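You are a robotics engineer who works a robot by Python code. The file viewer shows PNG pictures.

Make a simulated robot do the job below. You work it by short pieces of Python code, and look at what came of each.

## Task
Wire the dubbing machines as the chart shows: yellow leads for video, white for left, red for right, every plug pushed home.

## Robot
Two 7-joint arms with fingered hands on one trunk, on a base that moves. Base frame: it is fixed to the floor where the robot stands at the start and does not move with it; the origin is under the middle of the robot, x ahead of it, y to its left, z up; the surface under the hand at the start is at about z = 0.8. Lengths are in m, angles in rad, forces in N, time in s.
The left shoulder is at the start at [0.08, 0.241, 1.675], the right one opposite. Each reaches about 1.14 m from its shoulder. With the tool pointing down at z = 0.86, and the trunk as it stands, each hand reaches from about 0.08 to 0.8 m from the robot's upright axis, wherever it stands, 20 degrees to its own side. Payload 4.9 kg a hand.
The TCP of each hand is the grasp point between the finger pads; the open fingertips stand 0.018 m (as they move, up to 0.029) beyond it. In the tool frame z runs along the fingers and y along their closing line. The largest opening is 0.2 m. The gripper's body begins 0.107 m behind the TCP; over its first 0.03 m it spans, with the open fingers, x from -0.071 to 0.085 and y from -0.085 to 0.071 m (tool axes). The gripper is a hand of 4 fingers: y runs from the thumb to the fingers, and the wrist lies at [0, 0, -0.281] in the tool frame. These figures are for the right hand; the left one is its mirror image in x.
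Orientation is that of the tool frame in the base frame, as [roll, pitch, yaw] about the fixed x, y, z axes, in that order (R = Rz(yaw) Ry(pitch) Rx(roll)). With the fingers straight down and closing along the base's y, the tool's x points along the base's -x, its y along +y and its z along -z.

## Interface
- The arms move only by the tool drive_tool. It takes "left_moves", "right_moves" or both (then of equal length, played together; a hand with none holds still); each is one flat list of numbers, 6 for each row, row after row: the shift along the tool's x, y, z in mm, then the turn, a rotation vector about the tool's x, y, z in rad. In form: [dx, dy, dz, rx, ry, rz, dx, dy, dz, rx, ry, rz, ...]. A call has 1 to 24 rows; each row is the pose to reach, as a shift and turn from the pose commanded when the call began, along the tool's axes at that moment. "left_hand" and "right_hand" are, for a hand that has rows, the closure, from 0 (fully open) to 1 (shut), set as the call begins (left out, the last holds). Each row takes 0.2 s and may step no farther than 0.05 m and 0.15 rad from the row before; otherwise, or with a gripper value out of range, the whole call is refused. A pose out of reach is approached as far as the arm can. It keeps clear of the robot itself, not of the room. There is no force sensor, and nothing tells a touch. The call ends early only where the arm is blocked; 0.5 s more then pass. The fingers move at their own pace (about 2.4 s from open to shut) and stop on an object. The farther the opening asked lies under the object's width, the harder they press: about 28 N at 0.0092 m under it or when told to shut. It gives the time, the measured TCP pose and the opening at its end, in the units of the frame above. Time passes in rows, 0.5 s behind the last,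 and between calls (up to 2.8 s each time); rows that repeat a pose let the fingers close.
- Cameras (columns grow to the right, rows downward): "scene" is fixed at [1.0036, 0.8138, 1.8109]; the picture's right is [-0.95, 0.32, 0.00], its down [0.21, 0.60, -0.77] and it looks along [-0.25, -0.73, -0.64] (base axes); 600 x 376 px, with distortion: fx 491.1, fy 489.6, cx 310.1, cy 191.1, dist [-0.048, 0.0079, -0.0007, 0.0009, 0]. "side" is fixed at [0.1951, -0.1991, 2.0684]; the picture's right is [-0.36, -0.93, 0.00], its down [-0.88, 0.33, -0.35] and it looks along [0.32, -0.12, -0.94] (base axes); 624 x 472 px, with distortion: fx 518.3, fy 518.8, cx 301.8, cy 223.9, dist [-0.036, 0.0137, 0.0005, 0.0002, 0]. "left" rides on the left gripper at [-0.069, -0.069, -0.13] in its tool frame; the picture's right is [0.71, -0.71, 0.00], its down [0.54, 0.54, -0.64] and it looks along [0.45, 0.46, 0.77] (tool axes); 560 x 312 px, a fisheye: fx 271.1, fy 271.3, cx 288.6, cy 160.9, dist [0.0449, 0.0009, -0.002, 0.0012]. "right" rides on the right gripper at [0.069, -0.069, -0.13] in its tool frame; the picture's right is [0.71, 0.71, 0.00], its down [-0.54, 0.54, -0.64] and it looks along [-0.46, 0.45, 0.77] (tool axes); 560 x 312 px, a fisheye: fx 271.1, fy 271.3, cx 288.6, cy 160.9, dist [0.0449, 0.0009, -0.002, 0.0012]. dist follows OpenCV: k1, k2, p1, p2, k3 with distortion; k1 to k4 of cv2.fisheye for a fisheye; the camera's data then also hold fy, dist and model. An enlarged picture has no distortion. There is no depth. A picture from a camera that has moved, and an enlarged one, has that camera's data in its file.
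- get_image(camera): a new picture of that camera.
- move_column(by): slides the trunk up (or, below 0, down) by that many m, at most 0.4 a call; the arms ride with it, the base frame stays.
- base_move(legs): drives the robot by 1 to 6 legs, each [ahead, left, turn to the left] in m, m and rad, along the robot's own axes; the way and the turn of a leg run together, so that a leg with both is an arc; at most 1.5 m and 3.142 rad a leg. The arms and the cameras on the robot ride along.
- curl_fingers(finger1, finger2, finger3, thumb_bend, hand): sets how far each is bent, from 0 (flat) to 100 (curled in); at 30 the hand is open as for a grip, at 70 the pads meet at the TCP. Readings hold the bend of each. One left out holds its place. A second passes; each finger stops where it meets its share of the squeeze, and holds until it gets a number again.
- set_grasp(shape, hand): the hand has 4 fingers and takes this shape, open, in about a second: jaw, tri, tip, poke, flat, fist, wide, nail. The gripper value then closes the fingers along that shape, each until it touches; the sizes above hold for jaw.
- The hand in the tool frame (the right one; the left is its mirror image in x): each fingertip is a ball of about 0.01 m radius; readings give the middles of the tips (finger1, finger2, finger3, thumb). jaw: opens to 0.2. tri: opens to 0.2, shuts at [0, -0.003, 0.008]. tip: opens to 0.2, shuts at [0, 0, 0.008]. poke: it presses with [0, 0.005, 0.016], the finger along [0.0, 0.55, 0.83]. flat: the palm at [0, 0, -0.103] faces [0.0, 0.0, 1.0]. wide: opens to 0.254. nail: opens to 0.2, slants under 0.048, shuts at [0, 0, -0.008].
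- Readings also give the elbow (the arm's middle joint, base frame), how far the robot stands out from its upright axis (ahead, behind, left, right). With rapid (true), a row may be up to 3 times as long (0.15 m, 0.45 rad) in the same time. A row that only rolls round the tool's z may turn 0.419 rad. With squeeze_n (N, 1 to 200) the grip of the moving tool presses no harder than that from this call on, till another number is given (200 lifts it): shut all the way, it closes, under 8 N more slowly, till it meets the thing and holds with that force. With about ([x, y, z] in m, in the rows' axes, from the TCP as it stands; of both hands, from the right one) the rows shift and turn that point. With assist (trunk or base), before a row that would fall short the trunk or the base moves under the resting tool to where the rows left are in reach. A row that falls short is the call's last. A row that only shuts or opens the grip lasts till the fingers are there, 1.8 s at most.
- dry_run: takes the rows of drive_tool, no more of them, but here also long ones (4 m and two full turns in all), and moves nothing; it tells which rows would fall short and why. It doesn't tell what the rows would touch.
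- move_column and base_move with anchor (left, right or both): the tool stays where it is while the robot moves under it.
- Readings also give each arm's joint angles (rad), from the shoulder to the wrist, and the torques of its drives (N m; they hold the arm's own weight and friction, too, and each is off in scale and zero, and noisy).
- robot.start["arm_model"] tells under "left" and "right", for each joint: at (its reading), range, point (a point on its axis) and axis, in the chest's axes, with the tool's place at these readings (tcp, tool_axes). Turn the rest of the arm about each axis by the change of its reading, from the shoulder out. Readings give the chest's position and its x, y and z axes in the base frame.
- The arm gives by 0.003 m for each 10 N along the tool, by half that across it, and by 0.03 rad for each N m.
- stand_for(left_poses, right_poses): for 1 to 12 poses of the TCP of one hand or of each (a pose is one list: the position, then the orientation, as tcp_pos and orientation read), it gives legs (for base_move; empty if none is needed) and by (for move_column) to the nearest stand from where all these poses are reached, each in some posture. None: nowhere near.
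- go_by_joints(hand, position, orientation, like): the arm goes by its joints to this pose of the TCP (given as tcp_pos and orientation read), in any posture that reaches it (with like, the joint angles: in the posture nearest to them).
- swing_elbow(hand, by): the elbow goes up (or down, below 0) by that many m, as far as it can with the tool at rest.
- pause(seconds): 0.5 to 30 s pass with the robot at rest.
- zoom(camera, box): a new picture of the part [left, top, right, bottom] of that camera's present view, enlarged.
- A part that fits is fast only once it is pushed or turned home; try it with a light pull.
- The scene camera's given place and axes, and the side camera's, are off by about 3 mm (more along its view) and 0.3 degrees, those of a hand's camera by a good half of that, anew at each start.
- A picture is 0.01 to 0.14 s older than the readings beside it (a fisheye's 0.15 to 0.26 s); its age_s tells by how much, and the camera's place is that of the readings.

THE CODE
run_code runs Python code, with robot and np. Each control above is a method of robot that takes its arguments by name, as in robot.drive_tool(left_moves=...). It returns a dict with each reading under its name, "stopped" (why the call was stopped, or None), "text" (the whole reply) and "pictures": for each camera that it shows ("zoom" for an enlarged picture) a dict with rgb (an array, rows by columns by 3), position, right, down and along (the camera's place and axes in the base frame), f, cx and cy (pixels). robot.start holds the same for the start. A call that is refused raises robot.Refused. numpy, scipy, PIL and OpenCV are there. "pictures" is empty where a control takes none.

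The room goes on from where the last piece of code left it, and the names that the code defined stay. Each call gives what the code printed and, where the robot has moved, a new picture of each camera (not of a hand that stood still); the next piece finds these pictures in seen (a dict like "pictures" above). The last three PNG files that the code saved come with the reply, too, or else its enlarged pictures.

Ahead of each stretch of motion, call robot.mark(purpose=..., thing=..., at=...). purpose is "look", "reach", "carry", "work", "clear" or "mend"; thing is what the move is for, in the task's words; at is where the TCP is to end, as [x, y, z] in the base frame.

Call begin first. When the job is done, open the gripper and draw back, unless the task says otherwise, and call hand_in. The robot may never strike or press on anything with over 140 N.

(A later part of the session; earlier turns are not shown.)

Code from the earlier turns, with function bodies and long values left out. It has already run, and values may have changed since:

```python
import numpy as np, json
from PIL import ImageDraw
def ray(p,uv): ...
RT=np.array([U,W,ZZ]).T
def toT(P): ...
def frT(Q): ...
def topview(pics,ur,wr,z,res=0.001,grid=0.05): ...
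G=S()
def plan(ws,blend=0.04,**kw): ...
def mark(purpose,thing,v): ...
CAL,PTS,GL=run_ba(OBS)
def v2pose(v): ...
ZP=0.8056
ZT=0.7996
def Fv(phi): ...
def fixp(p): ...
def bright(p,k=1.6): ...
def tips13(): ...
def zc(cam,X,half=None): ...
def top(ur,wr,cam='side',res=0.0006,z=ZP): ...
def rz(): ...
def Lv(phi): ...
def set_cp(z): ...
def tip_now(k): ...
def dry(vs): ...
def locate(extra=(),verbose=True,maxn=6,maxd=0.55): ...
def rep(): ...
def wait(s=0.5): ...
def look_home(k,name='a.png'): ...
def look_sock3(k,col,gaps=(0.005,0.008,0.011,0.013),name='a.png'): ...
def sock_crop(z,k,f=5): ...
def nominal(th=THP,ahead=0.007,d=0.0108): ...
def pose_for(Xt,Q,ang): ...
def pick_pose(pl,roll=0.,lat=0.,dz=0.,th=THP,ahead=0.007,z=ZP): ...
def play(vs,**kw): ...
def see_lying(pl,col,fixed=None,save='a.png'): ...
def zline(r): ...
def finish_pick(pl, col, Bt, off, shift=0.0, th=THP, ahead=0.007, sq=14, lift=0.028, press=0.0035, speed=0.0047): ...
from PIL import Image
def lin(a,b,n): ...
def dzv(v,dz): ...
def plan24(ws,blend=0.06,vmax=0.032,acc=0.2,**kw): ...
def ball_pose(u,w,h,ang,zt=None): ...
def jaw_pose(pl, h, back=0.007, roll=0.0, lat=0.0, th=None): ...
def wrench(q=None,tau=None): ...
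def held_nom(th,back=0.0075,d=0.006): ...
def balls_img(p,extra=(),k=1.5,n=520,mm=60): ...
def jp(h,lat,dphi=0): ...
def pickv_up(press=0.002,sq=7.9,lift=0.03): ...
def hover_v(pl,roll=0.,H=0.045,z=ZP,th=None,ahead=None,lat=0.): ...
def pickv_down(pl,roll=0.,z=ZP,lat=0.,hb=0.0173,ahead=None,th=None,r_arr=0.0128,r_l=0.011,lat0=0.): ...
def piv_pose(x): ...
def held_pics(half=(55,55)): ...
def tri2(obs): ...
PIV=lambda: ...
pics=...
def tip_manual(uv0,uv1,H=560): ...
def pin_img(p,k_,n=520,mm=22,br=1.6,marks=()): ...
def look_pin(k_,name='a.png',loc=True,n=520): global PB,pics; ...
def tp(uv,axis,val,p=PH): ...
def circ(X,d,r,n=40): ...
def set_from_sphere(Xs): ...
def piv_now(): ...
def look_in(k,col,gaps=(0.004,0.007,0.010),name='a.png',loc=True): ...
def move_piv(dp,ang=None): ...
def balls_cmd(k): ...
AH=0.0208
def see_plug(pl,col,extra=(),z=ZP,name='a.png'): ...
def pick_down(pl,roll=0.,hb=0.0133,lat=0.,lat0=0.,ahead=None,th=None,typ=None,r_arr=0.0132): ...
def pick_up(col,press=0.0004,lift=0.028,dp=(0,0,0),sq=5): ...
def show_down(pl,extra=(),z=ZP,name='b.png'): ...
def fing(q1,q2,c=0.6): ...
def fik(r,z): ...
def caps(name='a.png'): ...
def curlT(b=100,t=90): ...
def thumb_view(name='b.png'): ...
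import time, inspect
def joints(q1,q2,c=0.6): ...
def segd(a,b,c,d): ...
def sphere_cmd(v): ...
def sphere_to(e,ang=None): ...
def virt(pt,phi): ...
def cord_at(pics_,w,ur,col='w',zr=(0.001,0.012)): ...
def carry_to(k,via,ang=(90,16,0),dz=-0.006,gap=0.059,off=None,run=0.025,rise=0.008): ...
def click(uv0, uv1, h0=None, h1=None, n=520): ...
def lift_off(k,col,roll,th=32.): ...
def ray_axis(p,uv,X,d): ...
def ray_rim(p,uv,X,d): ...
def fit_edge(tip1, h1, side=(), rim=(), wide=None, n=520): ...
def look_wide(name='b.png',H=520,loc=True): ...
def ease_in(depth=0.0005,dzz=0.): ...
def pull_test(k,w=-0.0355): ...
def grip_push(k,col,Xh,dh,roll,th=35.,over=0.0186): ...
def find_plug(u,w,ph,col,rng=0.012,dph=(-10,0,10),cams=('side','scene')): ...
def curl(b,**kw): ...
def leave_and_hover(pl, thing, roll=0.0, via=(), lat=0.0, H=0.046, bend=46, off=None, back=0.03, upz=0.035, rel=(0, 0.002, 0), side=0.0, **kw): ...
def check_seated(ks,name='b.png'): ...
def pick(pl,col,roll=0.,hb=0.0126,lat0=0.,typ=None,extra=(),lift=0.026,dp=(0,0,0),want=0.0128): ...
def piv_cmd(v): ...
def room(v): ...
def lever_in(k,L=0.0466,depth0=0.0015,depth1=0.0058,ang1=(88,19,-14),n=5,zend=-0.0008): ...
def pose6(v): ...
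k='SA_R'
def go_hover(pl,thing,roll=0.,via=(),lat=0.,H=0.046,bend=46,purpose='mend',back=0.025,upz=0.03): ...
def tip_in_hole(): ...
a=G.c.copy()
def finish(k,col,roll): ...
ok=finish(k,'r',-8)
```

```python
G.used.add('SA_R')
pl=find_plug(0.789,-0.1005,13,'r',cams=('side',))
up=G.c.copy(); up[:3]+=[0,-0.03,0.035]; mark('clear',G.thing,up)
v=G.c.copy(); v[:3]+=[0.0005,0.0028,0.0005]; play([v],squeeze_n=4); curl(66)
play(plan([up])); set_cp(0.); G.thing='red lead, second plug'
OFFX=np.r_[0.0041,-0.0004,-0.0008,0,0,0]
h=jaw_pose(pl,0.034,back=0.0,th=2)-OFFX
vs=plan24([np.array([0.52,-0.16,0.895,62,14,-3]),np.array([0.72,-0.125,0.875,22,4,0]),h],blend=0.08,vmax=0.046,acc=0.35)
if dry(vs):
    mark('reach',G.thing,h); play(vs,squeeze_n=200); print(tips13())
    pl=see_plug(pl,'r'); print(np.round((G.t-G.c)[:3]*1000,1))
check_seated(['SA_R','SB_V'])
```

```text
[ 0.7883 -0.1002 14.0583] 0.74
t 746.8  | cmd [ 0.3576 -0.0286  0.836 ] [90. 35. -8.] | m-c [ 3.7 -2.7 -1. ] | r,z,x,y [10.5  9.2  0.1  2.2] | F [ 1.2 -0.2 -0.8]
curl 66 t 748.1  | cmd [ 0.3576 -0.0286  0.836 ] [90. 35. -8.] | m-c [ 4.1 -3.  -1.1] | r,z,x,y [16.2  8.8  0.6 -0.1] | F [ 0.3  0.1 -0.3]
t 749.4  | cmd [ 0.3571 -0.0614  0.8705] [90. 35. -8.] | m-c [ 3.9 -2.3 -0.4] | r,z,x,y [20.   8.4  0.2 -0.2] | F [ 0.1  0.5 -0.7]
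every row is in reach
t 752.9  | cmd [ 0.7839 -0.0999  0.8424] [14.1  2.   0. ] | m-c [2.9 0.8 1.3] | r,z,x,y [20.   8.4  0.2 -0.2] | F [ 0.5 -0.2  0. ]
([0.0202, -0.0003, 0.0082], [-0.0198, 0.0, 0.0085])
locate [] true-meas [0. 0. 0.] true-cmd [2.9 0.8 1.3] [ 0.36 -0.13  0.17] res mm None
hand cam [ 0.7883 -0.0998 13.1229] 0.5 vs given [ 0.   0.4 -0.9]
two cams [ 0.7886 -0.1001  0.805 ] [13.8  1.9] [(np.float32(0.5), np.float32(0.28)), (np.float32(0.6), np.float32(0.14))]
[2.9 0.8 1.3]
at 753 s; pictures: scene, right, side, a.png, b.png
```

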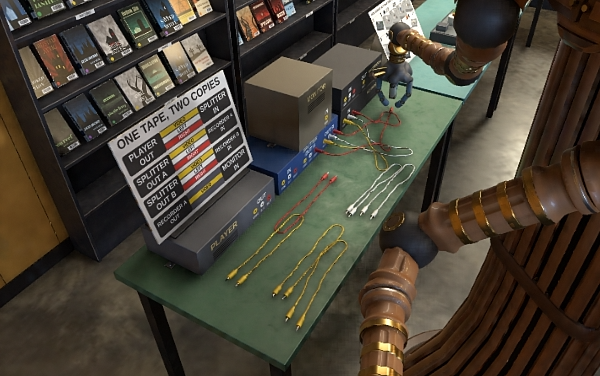

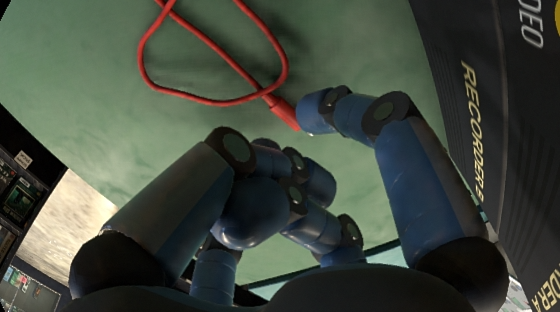

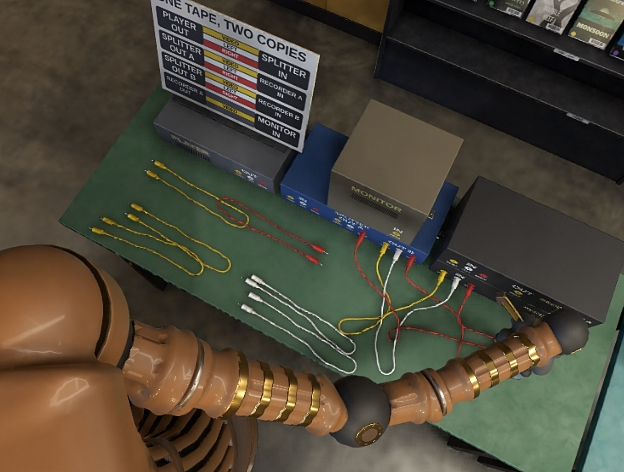

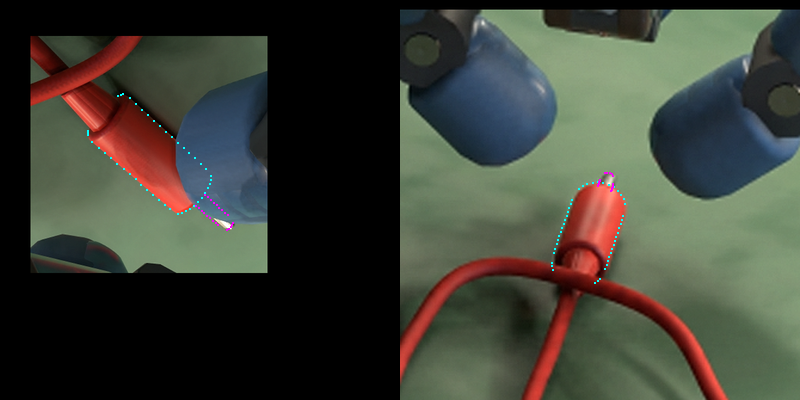

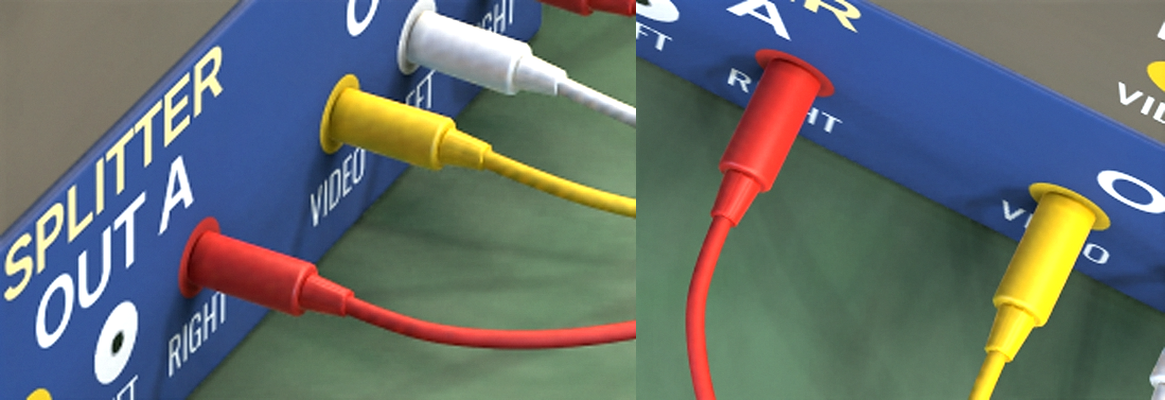

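```python
off=np.r_[0.0038,0.0,-0.0003,0,0,0]
a=jaw_pose(pl,0.0142,back=0.002,th=2)-off; b=jaw_pose(pl,0.0142,back=0.043,th=2)-off
h=hover_v(pl,0,H=0.046)-off; c=jaw_pose(pl,0.028,back=0.033,th=2)-off
mark('work','red cord lying across the plug',b)
play(plan([dzv(a,0.006),a,b],blend=0.004,vmax=0.012))
mark('reach',G.thing,h); play(plan([c,h],blend=0.005,vmax=0.014)); curl(46)
if rz()[0]<0.067: wait(0.5)
pl=see_plug(pl,'r'); print(G.r['right_fingertips'])
```

```text
t 755.2  | cmd [ 0.7423 -0.1096  0.8221] [13.1  2.   0. ] | m-c [ 2.2  0.2 -0.2] | r,z,x,y [20.   8.4  0.2 -0.2] | F [-0.1 -0.5  0.2]
t 756.8  | cmd [ 0.7645 -0.1045  0.8366] [13.1  2.   0. ] | m-c [ 3.6  0.5 -0.2] | r,z,x,y [20.   8.4  0.2 -0.2] | F [ 0.4 -0.4  0.1]
curl 46 t 758.1  | cmd [ 0.7645 -0.1045  0.8366] [13.1  2.   0. ] | m-c [ 3.4  0.4 -0.2] | r,z,x,y [46.8  7.6  0.3  0.2] | F [ 0.1 -0.2  0.5]
t 758.6  | cmd [ 0.7645 -0.1045  0.8366] [13.1  2.   0. ] | m-c [ 3.4  0.4 -0.2] | r,z,x,y [63.4  8.6  0.3  0.2] | F [ 0.3 -0.1  0.2]
locate [] true-meas [0. 0. 0.] true-cmd [ 3.4  0.4 -0.2] [ 0.26 -0.02 -0.06] res mm None
hand cam [ 0.776  -0.1034  7.071 ] 0.68 vs given [-12.2  -3.6  -6.1]
two cams [ 0.7766 -0.1037  0.805 ] [6.  2.9] [(np.float32(0.58), np.float32(0.26)), (np.float32(0.45), np.float32(0.16))]
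[[0.0637, 0.0, 0.0088], [-0.0002, -0.0249, -0.0719], [-0.0631, 0.0004, 0.0084], [-0.0002, 0.0228, -0.0248]]
at 759 s; pictures: scene, right, side, a.png
```

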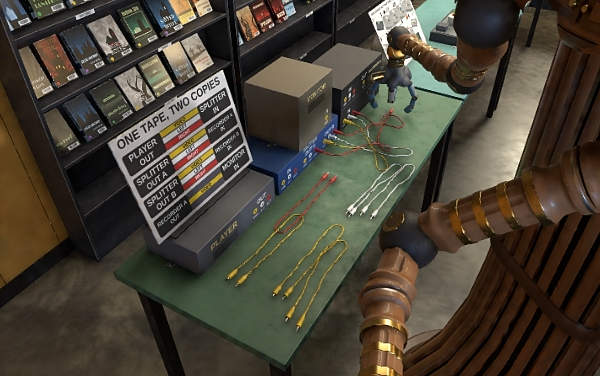

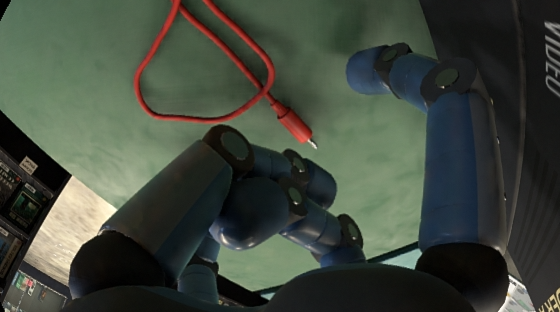

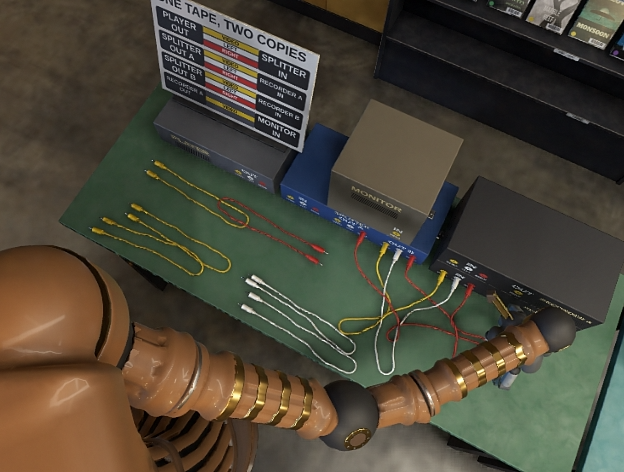

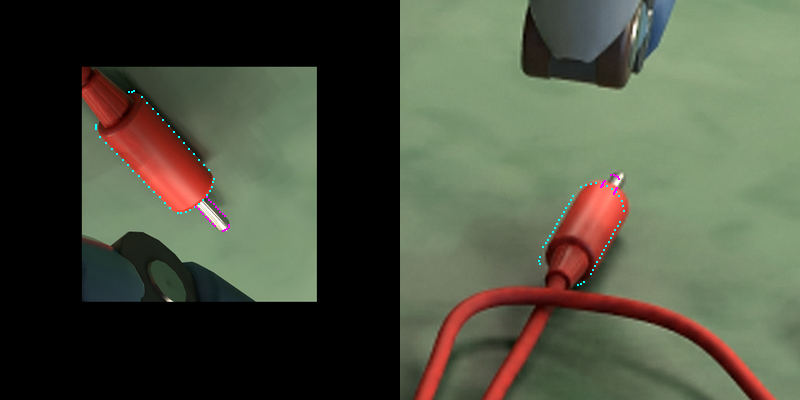

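```python
X=frT([0.75,-0.115,ZP]); p=fixp(zc('right',X,(80,80)))
I=topview([bright(p,1.4)],(0.69,0.81),(-0.18,-0.06),0.807,res=0.0002,grid=0.01); dr=ImageDraw.Draw(I)
c=pl[:2]-Fv(pl[2])[:2]*AH
for s in (-0.0105,0.0105):
    a=c+Fv(pl[2])[:2]*s+Lv(pl[2])[:2]*0.04; b=c+Fv(pl[2])[:2]*s-Lv(pl[2])[:2]*0.04
    dr.line([(a[0]-0.69)/0.0002,(-0.06-a[1])/0.0002,(b[0]-0.69)/0.0002,(-0.06-b[1])/0.0002],fill='yellow')
I.save('a.png')
```

```text
at 759 s; pictures: a.png
```

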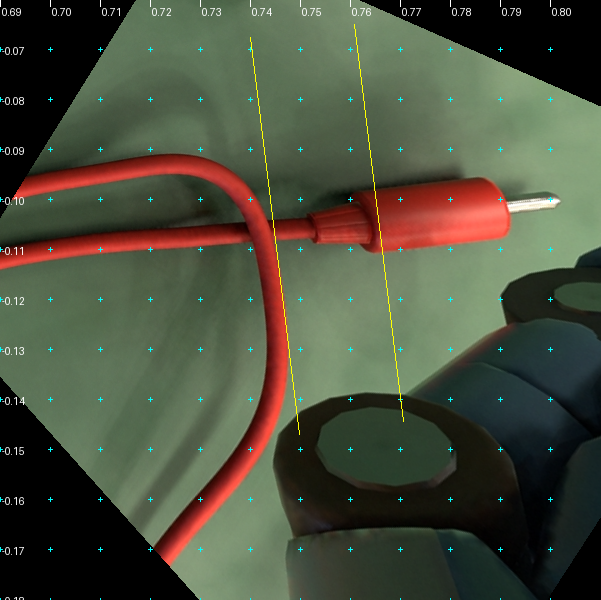

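```python
k='RA_R'; OFFR=np.r_[0.0048,-0.0013,-0.0016,0,0,0]
pl2=pl.copy(); c=pl[:2]-Fv(pl[2])[:2]*(AH-0.0003); pl2=virt(c,pl[2]+3)
if pick(pl2,'r',roll=0.,typ=[0.0038,0.0,-0.0005],lift=0.022,want=0.0122,hb=0.012):
    z=zc('scene',G.P,(22,13.8)); Image.fromarray(bright(z,1.6)['rgb']).save('c.png')
    if rz()[0]<0.01115:
        vs=plan([np.array([0.765,-0.19,0.828,2,3,0]),np.array([0.762,-0.25,0.835,0,3,0]),np.array([0.74,-0.235,0.875,25,5,0])],blend=0.03,vmax=0.025,acc=0.2)
        if dry(vs): mark('carry',G.thing,np.r_[PTS[k]+[0,-0.05,-0.015],90,16,0]); play(vs); print(tips13())
top((0.45,0.9),(-0.34,0.02),res=0.0007).save('b.png')
```

```text
t 759.3  | cmd [ 0.7524 -0.1061  0.8336] [10.1  2.   0. ] | m-c [2.6 0.8 0.2] | r,z,x,y [69.6  8.8 -0.3 -0.4] | F [0.2 0.2 0.5]
curl 100 t 760.6  | cmd [ 0.7524 -0.1061  0.8336] [10.1  2.   0. ] | m-c [ 2.6  1.1 -0. ] | r,z,x,y [51.7  7.3 -1.1  0.9] | F [ 0.1 -0.2  0.2]
t 762.3  | cmd [ 0.7524 -0.1061  0.8196] [10.1  2.   0. ] | m-c [ 3.3  1.2 -1.9] | r,z,x,y [26.  -2.6 -0.3  0.2] | F [0.2 0.1 0.1]
t 765.8  | cmd [ 0.7524 -0.1061  0.8022] [10.1  2.   0. ] | m-c [ 3.6  0.7 -0.6] | r,z,x,y [ 11.2 -10.5  -0.8  -0.1] | F [ 0.6  0.1 -0.3]
locate [] true-meas [0. 0. 0.] true-cmd [ 3.6  0.7 -0.6] [ 0.11 -0.02 -0.11] res mm None
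balls z 12.5 final 12.5 press 0.3 rear face [-0.5  7.5 -3.7]
t 766.5  | cmd [ 0.7524 -0.1061  0.8019] [10.1  2.   0. ] | m-c [ 3.7  0.8 -0.2] | r,z,x,y [ 11.2 -10.5  -0.8  -0.1] | F [ 0.4 -0.   0.1]
curl 100 t 767.6  | cmd [ 0.7524 -0.1061  0.8019] [10.1  2.   0. ] | m-c [ 3.4  0.6 -0.1] | r,z,x,y [10.4 -9.  -0.1  0. ] | F [ 0.7 -0.1 -1.5]
t 768.9  | cmd [ 0.7524 -0.1061  0.8239] [10.1  2.   0. ] | m-c [ 3.   0.2 -2.1] | r,z,x,y [10.6 -9.  -0.3  0.2] | F [-0.  -0.1  0.5]
[[0.0103, -0.0004, -0.009], [-0.0005, -0.0208, -0.0732], [-0.011, 0.0008, -0.009], [0.0004, 0.0239, -0.0253]]
every row is in reach
t 771.8  | cmd [ 0.74  -0.235  0.875] [25.  5.  0.] | m-c [ 2.4 -0.5 -0.2] | r,z,x,y [ 9.8 -9.2 -1.2  0.5] | F [-0.2 -0.3 -0.2]
([0.0087, 0.0001, -0.0095], [-0.011, 0.0008, -0.009])
at 772 s; pictures: scene, right, side, c.png, b.png
```

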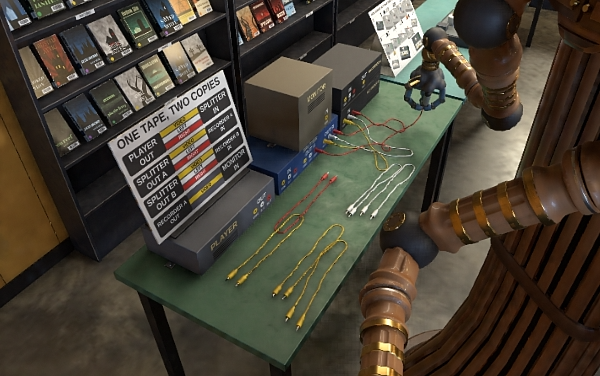

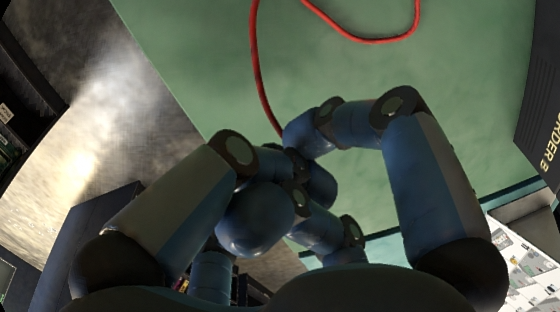

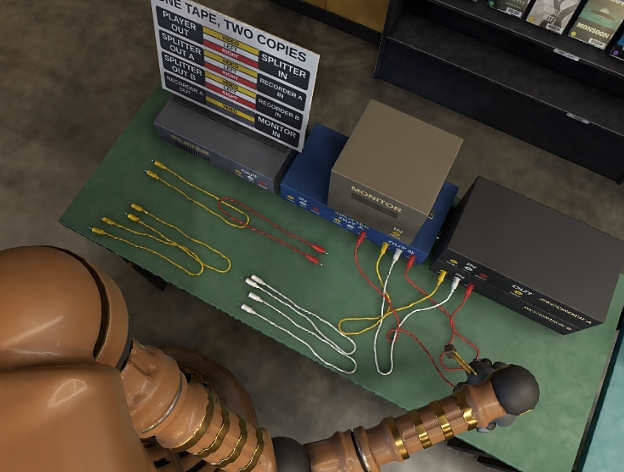

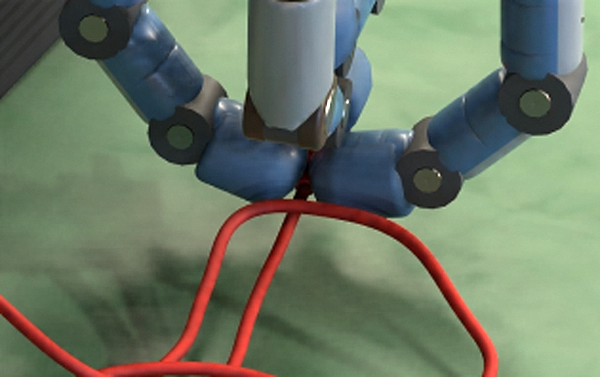

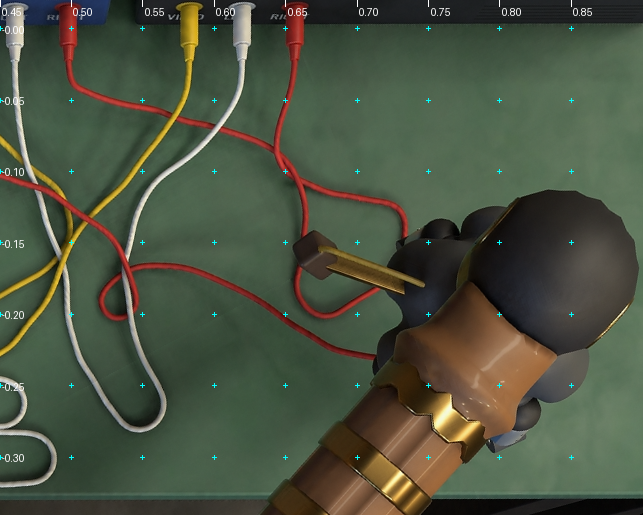

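```python
G.off=OFFR
if carry_to(k,[[0.69,-0.19,0.905,60,9,0],[0.652,-0.135,0.912,85,13,2]],ang=(90,15,2),dz=-0.018,gap=0.056):
    G.x=np.array([-0.4,12,-3,0,0]); G.Xt,G.dt=piv_pose(G.x)
    look_wide(); look_pin(k,loc=False); tip_now(k)
```

```text
15 rows
every row is in reach
t 775.1  | cmd [ 0.6454 -0.0498  0.9079] [90. 15.  2.] | m-c [ 2.2 -2.1 -1.9] | r,z,x,y [ 9.8 -9.2 -1.2  0.5] | F [ 0.4  0.1 -0.5]
([0.0087, 0.0001, -0.0095], [-0.011, 0.0008, -0.009]) [-0.613, -0.757, 1.892, 1.496, 0.857, -1.503, -0.393]
locate ['RA_L', 'RA_R'] true-meas [1.3 0.8 1.1] true-cmd [ 3.5 -1.2 -0.7] [ 0.2   0.06 -0.04] res mm 0.16
tip-socket mm [  1.7 -13.6   4.4] [85.9 26.9]
at 775 s; pictures: scene, right, side, b.png, a.png
```

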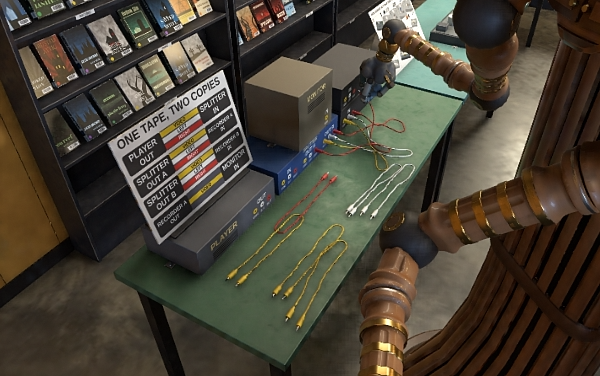

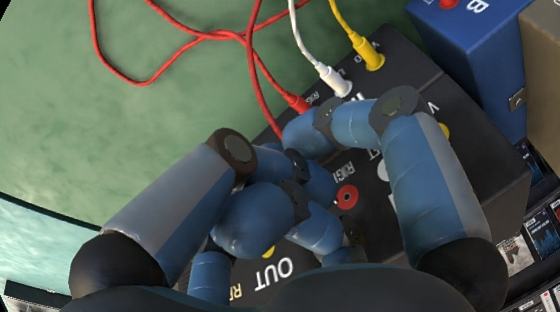

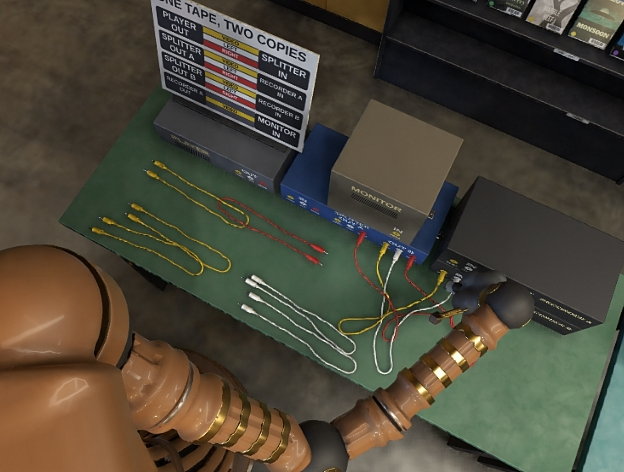

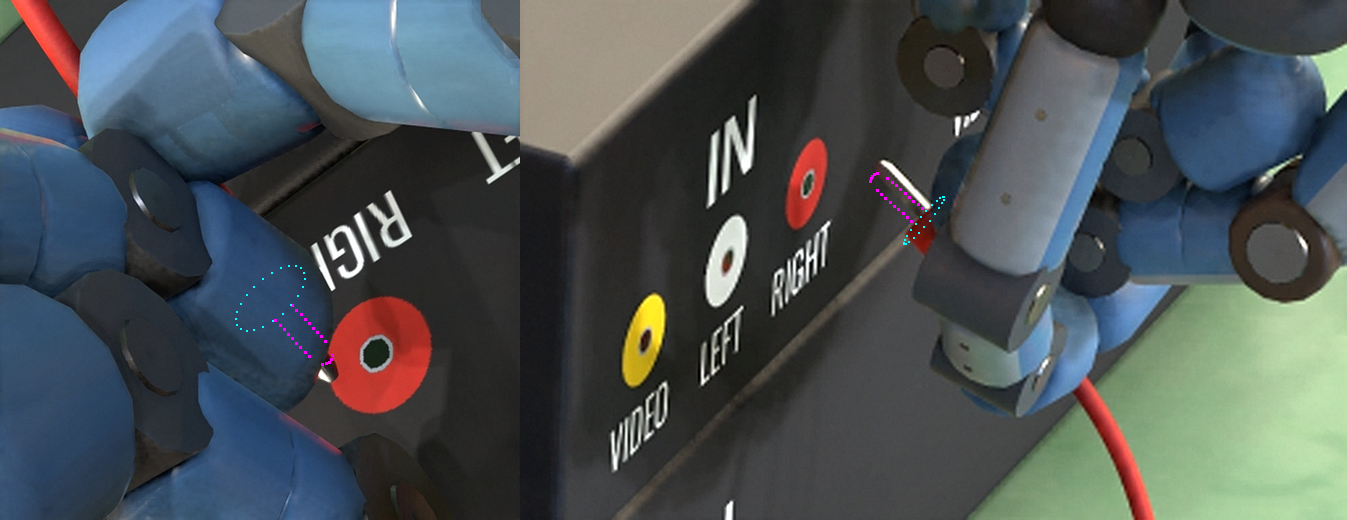

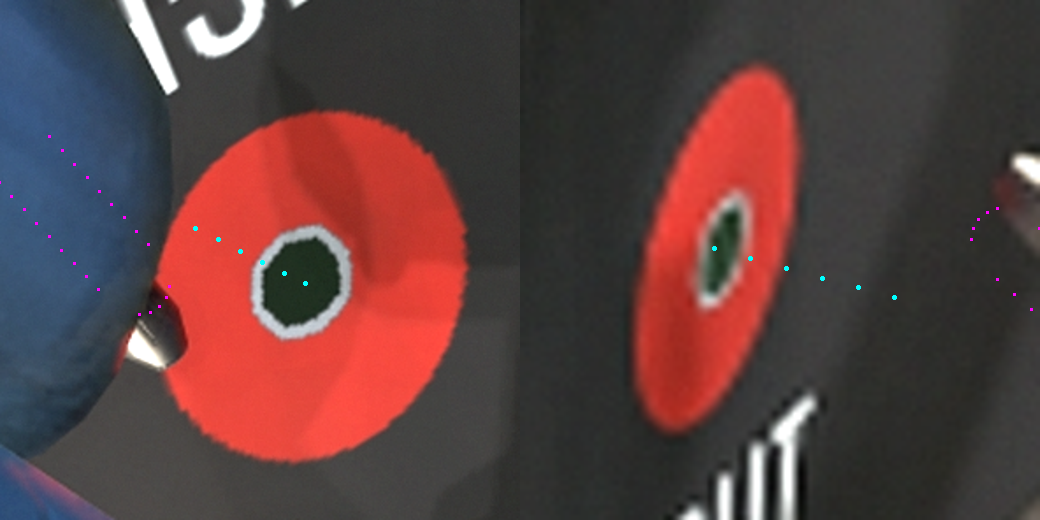

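```python
pw=G.wide[1]; s=pw['rgb'].shape[0]/520; o,d=ray(pw,np.array([568-520,162])*s); t=(0.0045-toT(o)[1])/(d@RT)[1]; ZTOP=toT(o+d*t)[2]; print('top corner',np.round(toT(o+d*t),4))
def room(v,ztop=None):
    P,R=v2pose(v+G.off); a=np.linspace(0,2*np.pi,72); s_=np.linspace(0,1,15)[:,None]
    link=np.array([0,0.046,-0.048])*(1-s_)+np.array([0,0.068,-0.115])*s_
    pts=np.vstack([np.c_[0.071*np.cos(a),0.071*np.sin(a),np.full(72,-0.107)],link+[0.0115,0,0],link-[0.0115,0,0],[[s*0.079,0.0115,-0.048] for s in(1,-1)],[[s*0.040,t*0.0115,-0.0115] for s in(1,-1) for t in(1,-1)]])
    T=toT(P+pts@R.T); ztop=getattr(G,'ztop',9) if ztop is None else ztop
    d=np.where(T[:,2]>ztop,np.hypot(np.maximum(0.0045-T[:,1],0),T[:,2]-ztop),0.0045-T[:,1])
    return np.round([d.min()*1000,(T[:,2].min()-ZT)*1000],1)
G.ztop=ZTOP+0.003
Xs=click((154,337),(1024,185),(302,282),(722,249))
for th in (15,13,11,9):
    v=sphere_to([0,0.0015,0],[91,th,1]); print(th,np.round(piv_cmd(v)*1000,1),room(v))
th=[t for t in (15,14,13,12,11,10,9) if room(sphere_to([0,0.0015,0],[91,t,1]))[0]>2.5][-1]
v=sphere_to([0.0,-0.005,0.0],[91,th,1]); print(th)
mark('carry',G.thing,v); play(plan([v],vmax=0.006,wmax=0.06))
look_pin(k); tip_now(k)
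```

```text
top corner [0.5422 0.0045 0.9808]
res mm [-0.02 -0.11 -0.01 -0.1 ]
sphere-socket [  1.3 -15.5   7.2] slide,pitch,yaw [ 0.9 16.1 -2.5] world [86.2 31. ]
15 [ -1.5 -39.  -24.4] [  5.  107.7]
13 [ -1.5 -39.8 -23. ] [  2.9 109.6]
11 [ -1.5 -40.6 -21.5] [  0.9 111.5]
9 [ -1.4 -41.3 -20. ] [ -1.1 113.5]
13
t 776.5  | cmd [ 0.6452 -0.0402  0.902 ] [91. 13.  1.] | m-c [ 4.  -0.9 -1.2] | r,z,x,y [ 9.8 -9.2 -1.2  0.5] | F [ 0.4 -0.1  0. ]
locate ['RA_L', 'RA_R'] true-meas [0.8 0.1 0.3] true-cmd [ 4.8 -0.8 -0.9] [0.14 0.22 0.19] res mm 0.17
tip-socket mm [ 1.6 -3.2  0.7] [87.7 29.2]
at 777 s; pictures: scene, right, side, a.png
```

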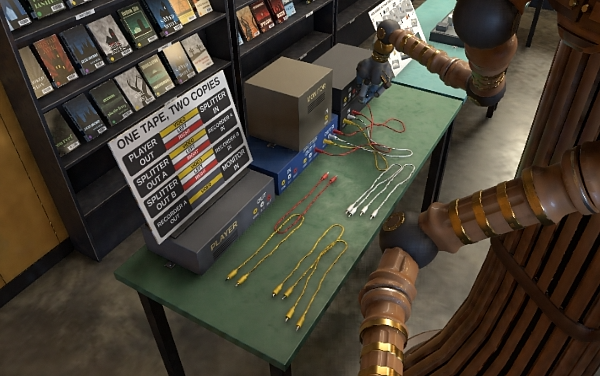

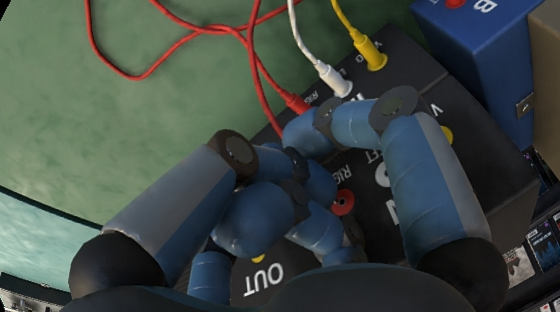

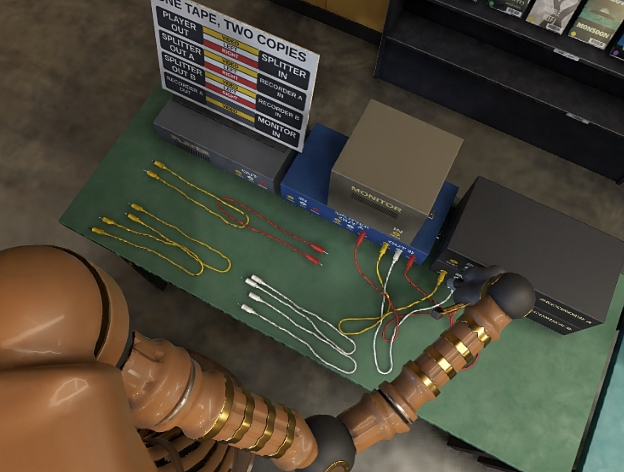

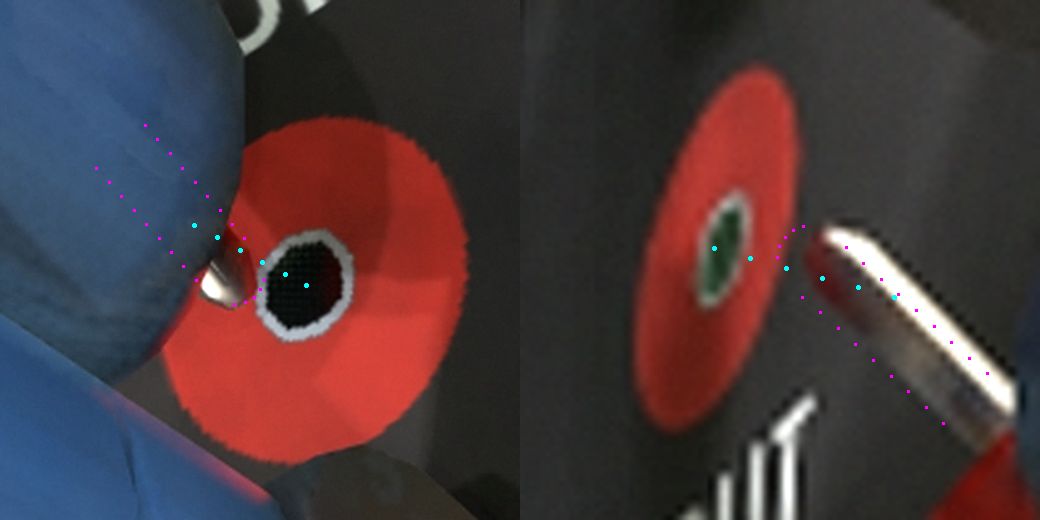

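```python
Xs=click((225,278),(836,256),(304,285),(722,249))
ease_in(0.0002,dzz=0.0002); print(room(G.c)); look_pin(k); tip_now(k)
```

```text
res mm [-0.02 -0.12 -0.02 -0.12]
sphere-socket [ 1.3 -5.6  0.6] slide,pitch,yaw [ 0.4 17.4 -2.3] world [87.9 30.5]
t 777.6  | cmd [ 0.6439 -0.0344  0.9016] [91. 13.  1.] | m-c [ 3.2 -0.1 -1.7] | r,z,x,y [ 9.8 -9.2 -1.2  0.5] | F [ 0.6  0.6 -0.5]
[  3.5 108.8]
locate ['RA_L', 'RA_R'] true-meas [ 1.4 -0.1 -0.1] true-cmd [ 4.6 -0.3 -1.8] [0.13 0.21 0.2 ] res mm 0.2
tip-socket mm [-0.2  2.1  0.1] [87.9 30.5]
at 778 s; pictures: scene, right, side, a.png
```

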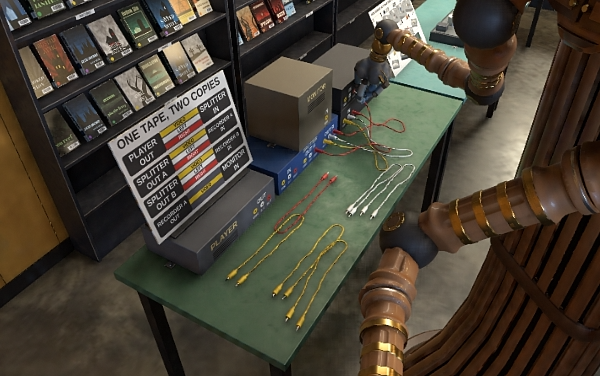

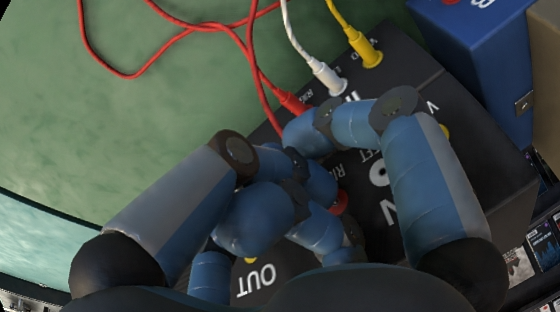

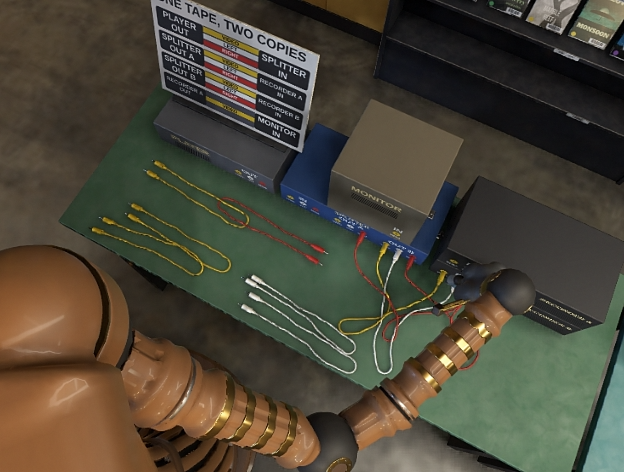

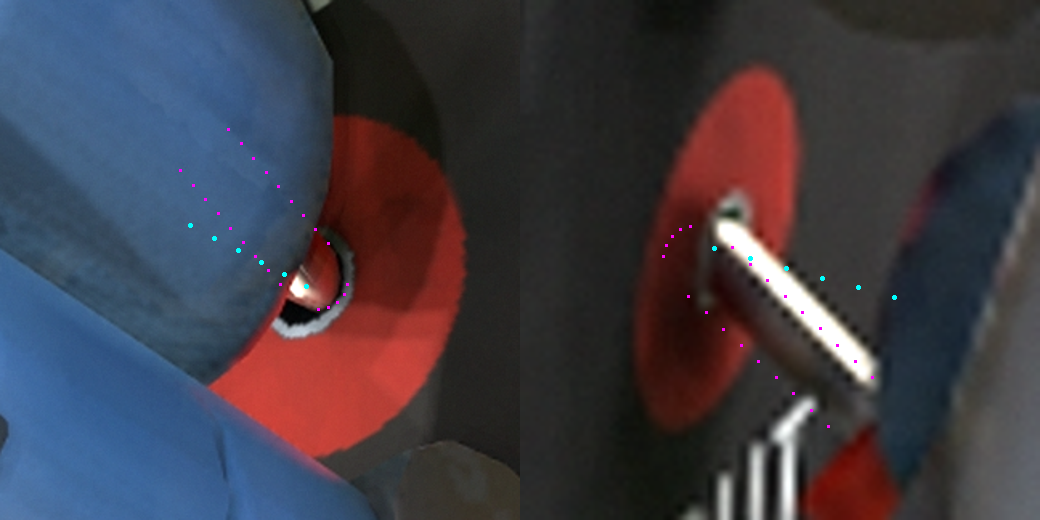

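```python
a=G.c.copy(); a[:3]+=[0.0002,0.0006,0.0006]; play([a]); locate()
lever_in(k,ang1=(90,18,0),n=8,depth1=0.006)
print(G.r['right_fingertips']); look_pin(k); print(np.round(piv_now()*1000,1))
```

```text
t 778.1  | cmd [ 0.6441 -0.0338  0.9022] [91. 13.  1.] | m-c [ 3.  -1.8 -0.3] | r,z,x,y [ 9.8 -8.9 -1.1 -0.6] | F [ 0.   0.9 -0.2]
locate ['RA_L', 'RA_R'] true-meas [1.  0.6 0.3] true-cmd [ 4.  -1.2  0. ] [0.13 0.38 0.15] res mm 0.22
pivot [ -2.1 -39.8 -22.8] L now 47.2
room 2.2
t 781.1  | cmd [ 0.6462 -0.0344  0.9242] [90. 18.  0.] | m-c [ 4.5 -1.1 -1.7] | r,z,x,y [11.  -8.1 -1.  -0.8] | F [0.  2.6 0.3]
[[0.01, -0.0002, -0.0083], [-0.0004, -0.0214, -0.073], [-0.0119, -0.0013, -0.0079], [0.0004, 0.0239, -0.0253]]
locate ['RA_R'] true-meas [ 0.1 -0.   0. ] true-cmd [ 4.6 -1.1 -1.7] [0.1  0.25 0.  ] res mm 0.0
[  0.6 -40.5  -1.8]
at 781 s; pictures: scene, right, side, a.png
```

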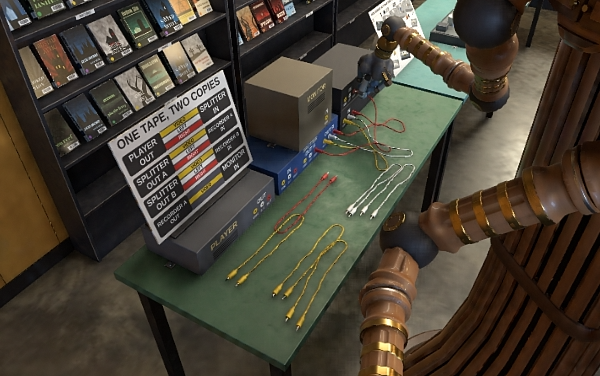

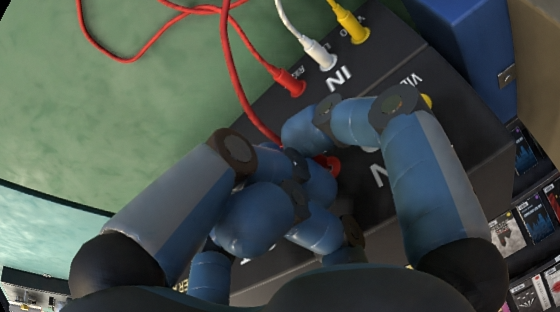

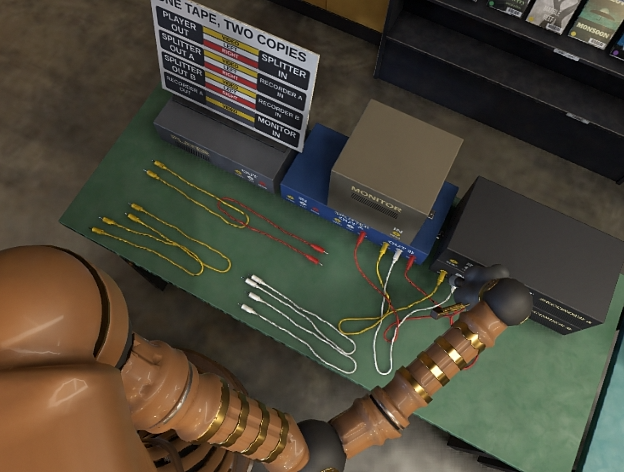

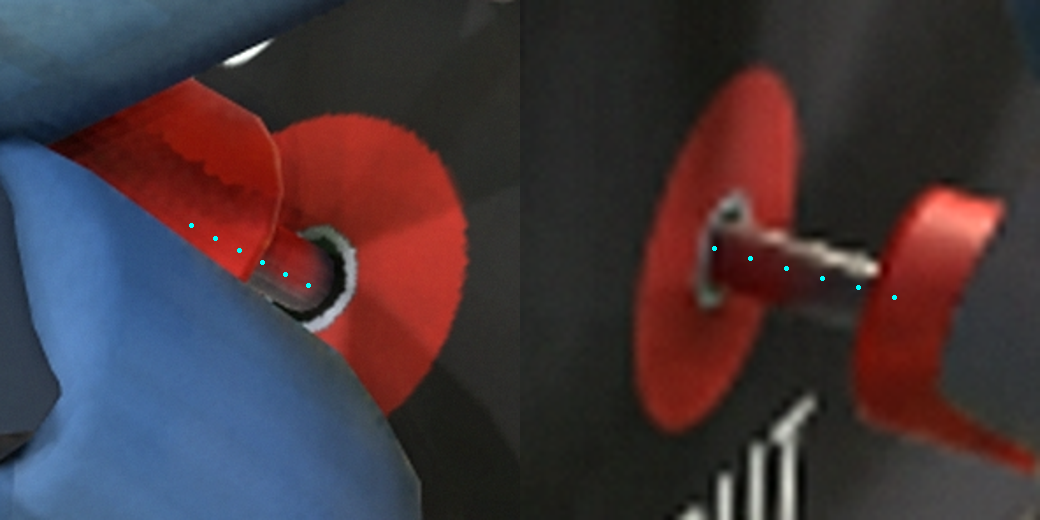

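```python
ok=finish(k,'r',-7); print(ok)
top((0.1,0.9),(-0.34,0.02),res=0.0007).save('b.png'); print(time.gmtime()[3:5])
```

```text
t 783.0  | cmd [ 0.646  -0.0412  0.9442] [90. 32. -7.] | m-c [3.  0.3 0.3] | r,z,x,y [ 9.4 -9.  -0.8  0.3] | F [ 0.   0.5 -0.8]
curl 65.5 t 784.3  | cmd [ 0.646  -0.0412  0.9442] [90. 32. -7.] | m-c [3.1 0.1 0.2] | r,z,x,y [18.3  5.1 -0.1  0.2] | F [ 0.2  0.3 -0.5]
[[0.0182, -0.0003, 0.0056], [0.0005, -0.0243, -0.0718], [-0.0184, 0.0006, 0.0046], [-0.0002, 0.0245, -0.0276]]
locate ['RA_V'] true-meas [ 0.7 -0.3 -0.6] true-cmd [ 3.8 -0.3 -0.4] [ 0.05  0.22 -0.23] res mm 0.07
gap mm 10.3 pitch 7.8 yaw -0.4 score 0.20
relief in tool [  2.6 -10.5  29.7] tips [-0.0009 -0.0474  0.0206]
grip at [ -0.3 -43.1  -6.4]
t 786.0  | cmd [ 0.6465 -0.0383  0.9191] [89.6 37.  -7. ] | m-c [ 3.7 -1.5 -1. ] | r,z,x,y [22.4  8.   0.2 -0. ] | F [-0.  -0.4 -0.1]
locate ['RA_R'] true-meas [-0.1  0.1  0.2] true-cmd [ 3.6 -1.4 -0.8] [-0.12  0.22 -0.39] res mm 0.02
miss [0.2 1.1 1. ]
curl 70 t 787.3  | cmd [ 0.6465 -0.0383  0.9191] [89.6 37.  -7. ] | m-c [ 5.1 -1.7 -1.1] | r,z,x,y [10.6 10.1  0.8  0.2] | F [ 0.2  2.3 -0.4]
curl 100 t 788.2  | cmd [ 0.6465 -0.0383  0.9191] [89.6 37.  -7. ] | m-c [ 4.9 -1.1 -1.2] | r,z,x,y [ 9.7  9.1  0.2 -0.1] | F [-0.1  1.5 -0. ]
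([0.0099, 0.0003, 0.0093], [-0.0095, -0.0005, 0.009])
t 789.7  | cmd [ 0.646  -0.0251  0.9291] [90. 35. -7.] | m-c [ 5.1 -5.1  0.6] | r,z,x,y [ 9.8  7.7  0.5 -5.4] | F [ 0.5 11.7  0.9]
([0.0103, -0.0059, 0.0086], [-0.0093, -0.005, 0.0068])
locate ['RA_V'] true-meas [ 0.4 -0.3 -0.8] true-cmd [ 5.5 -5.4 -0.3] [ 0.05 -0.2  -0.24] res mm 0.07
balls [  0.8 -39.7   0.3]
t 791.0  | cmd [ 0.6446 -0.0132  0.9316] [90. 35. -7.] | m-c [ 5.8 -6.8 -2.3] | r,z,x,y [10.2  9.   1.4 -9. ] | F [-0.8 15.6  3.1]
([0.0116, -0.0091, 0.0088], [-0.0088, -0.0089, 0.0092])
locate ['RA_V', 'RA_R'] true-meas [ 0.6 -0.5  0.7] true-cmd [ 6.4 -7.3 -1.6] [-0.06 -0.3  -0.02] res mm 0.22
balls [ -0.2 -31.9  -1.7]
t 792.3  | cmd [ 0.6471 -0.0314  0.9256] [90. 35. -7.] | m-c [ 2.7  1.2 -2.1] | r,z,x,y [9.3 8.9 0.7 1.2] | F [-0.6 -2.4  1.4]
([0.01, 0.0005, 0.0084], [-0.0085, 0.0019, 0.0094])
True
(13, 5)
at 792 s; pictures: scene, right, side, c.png, a.png, b.png
```

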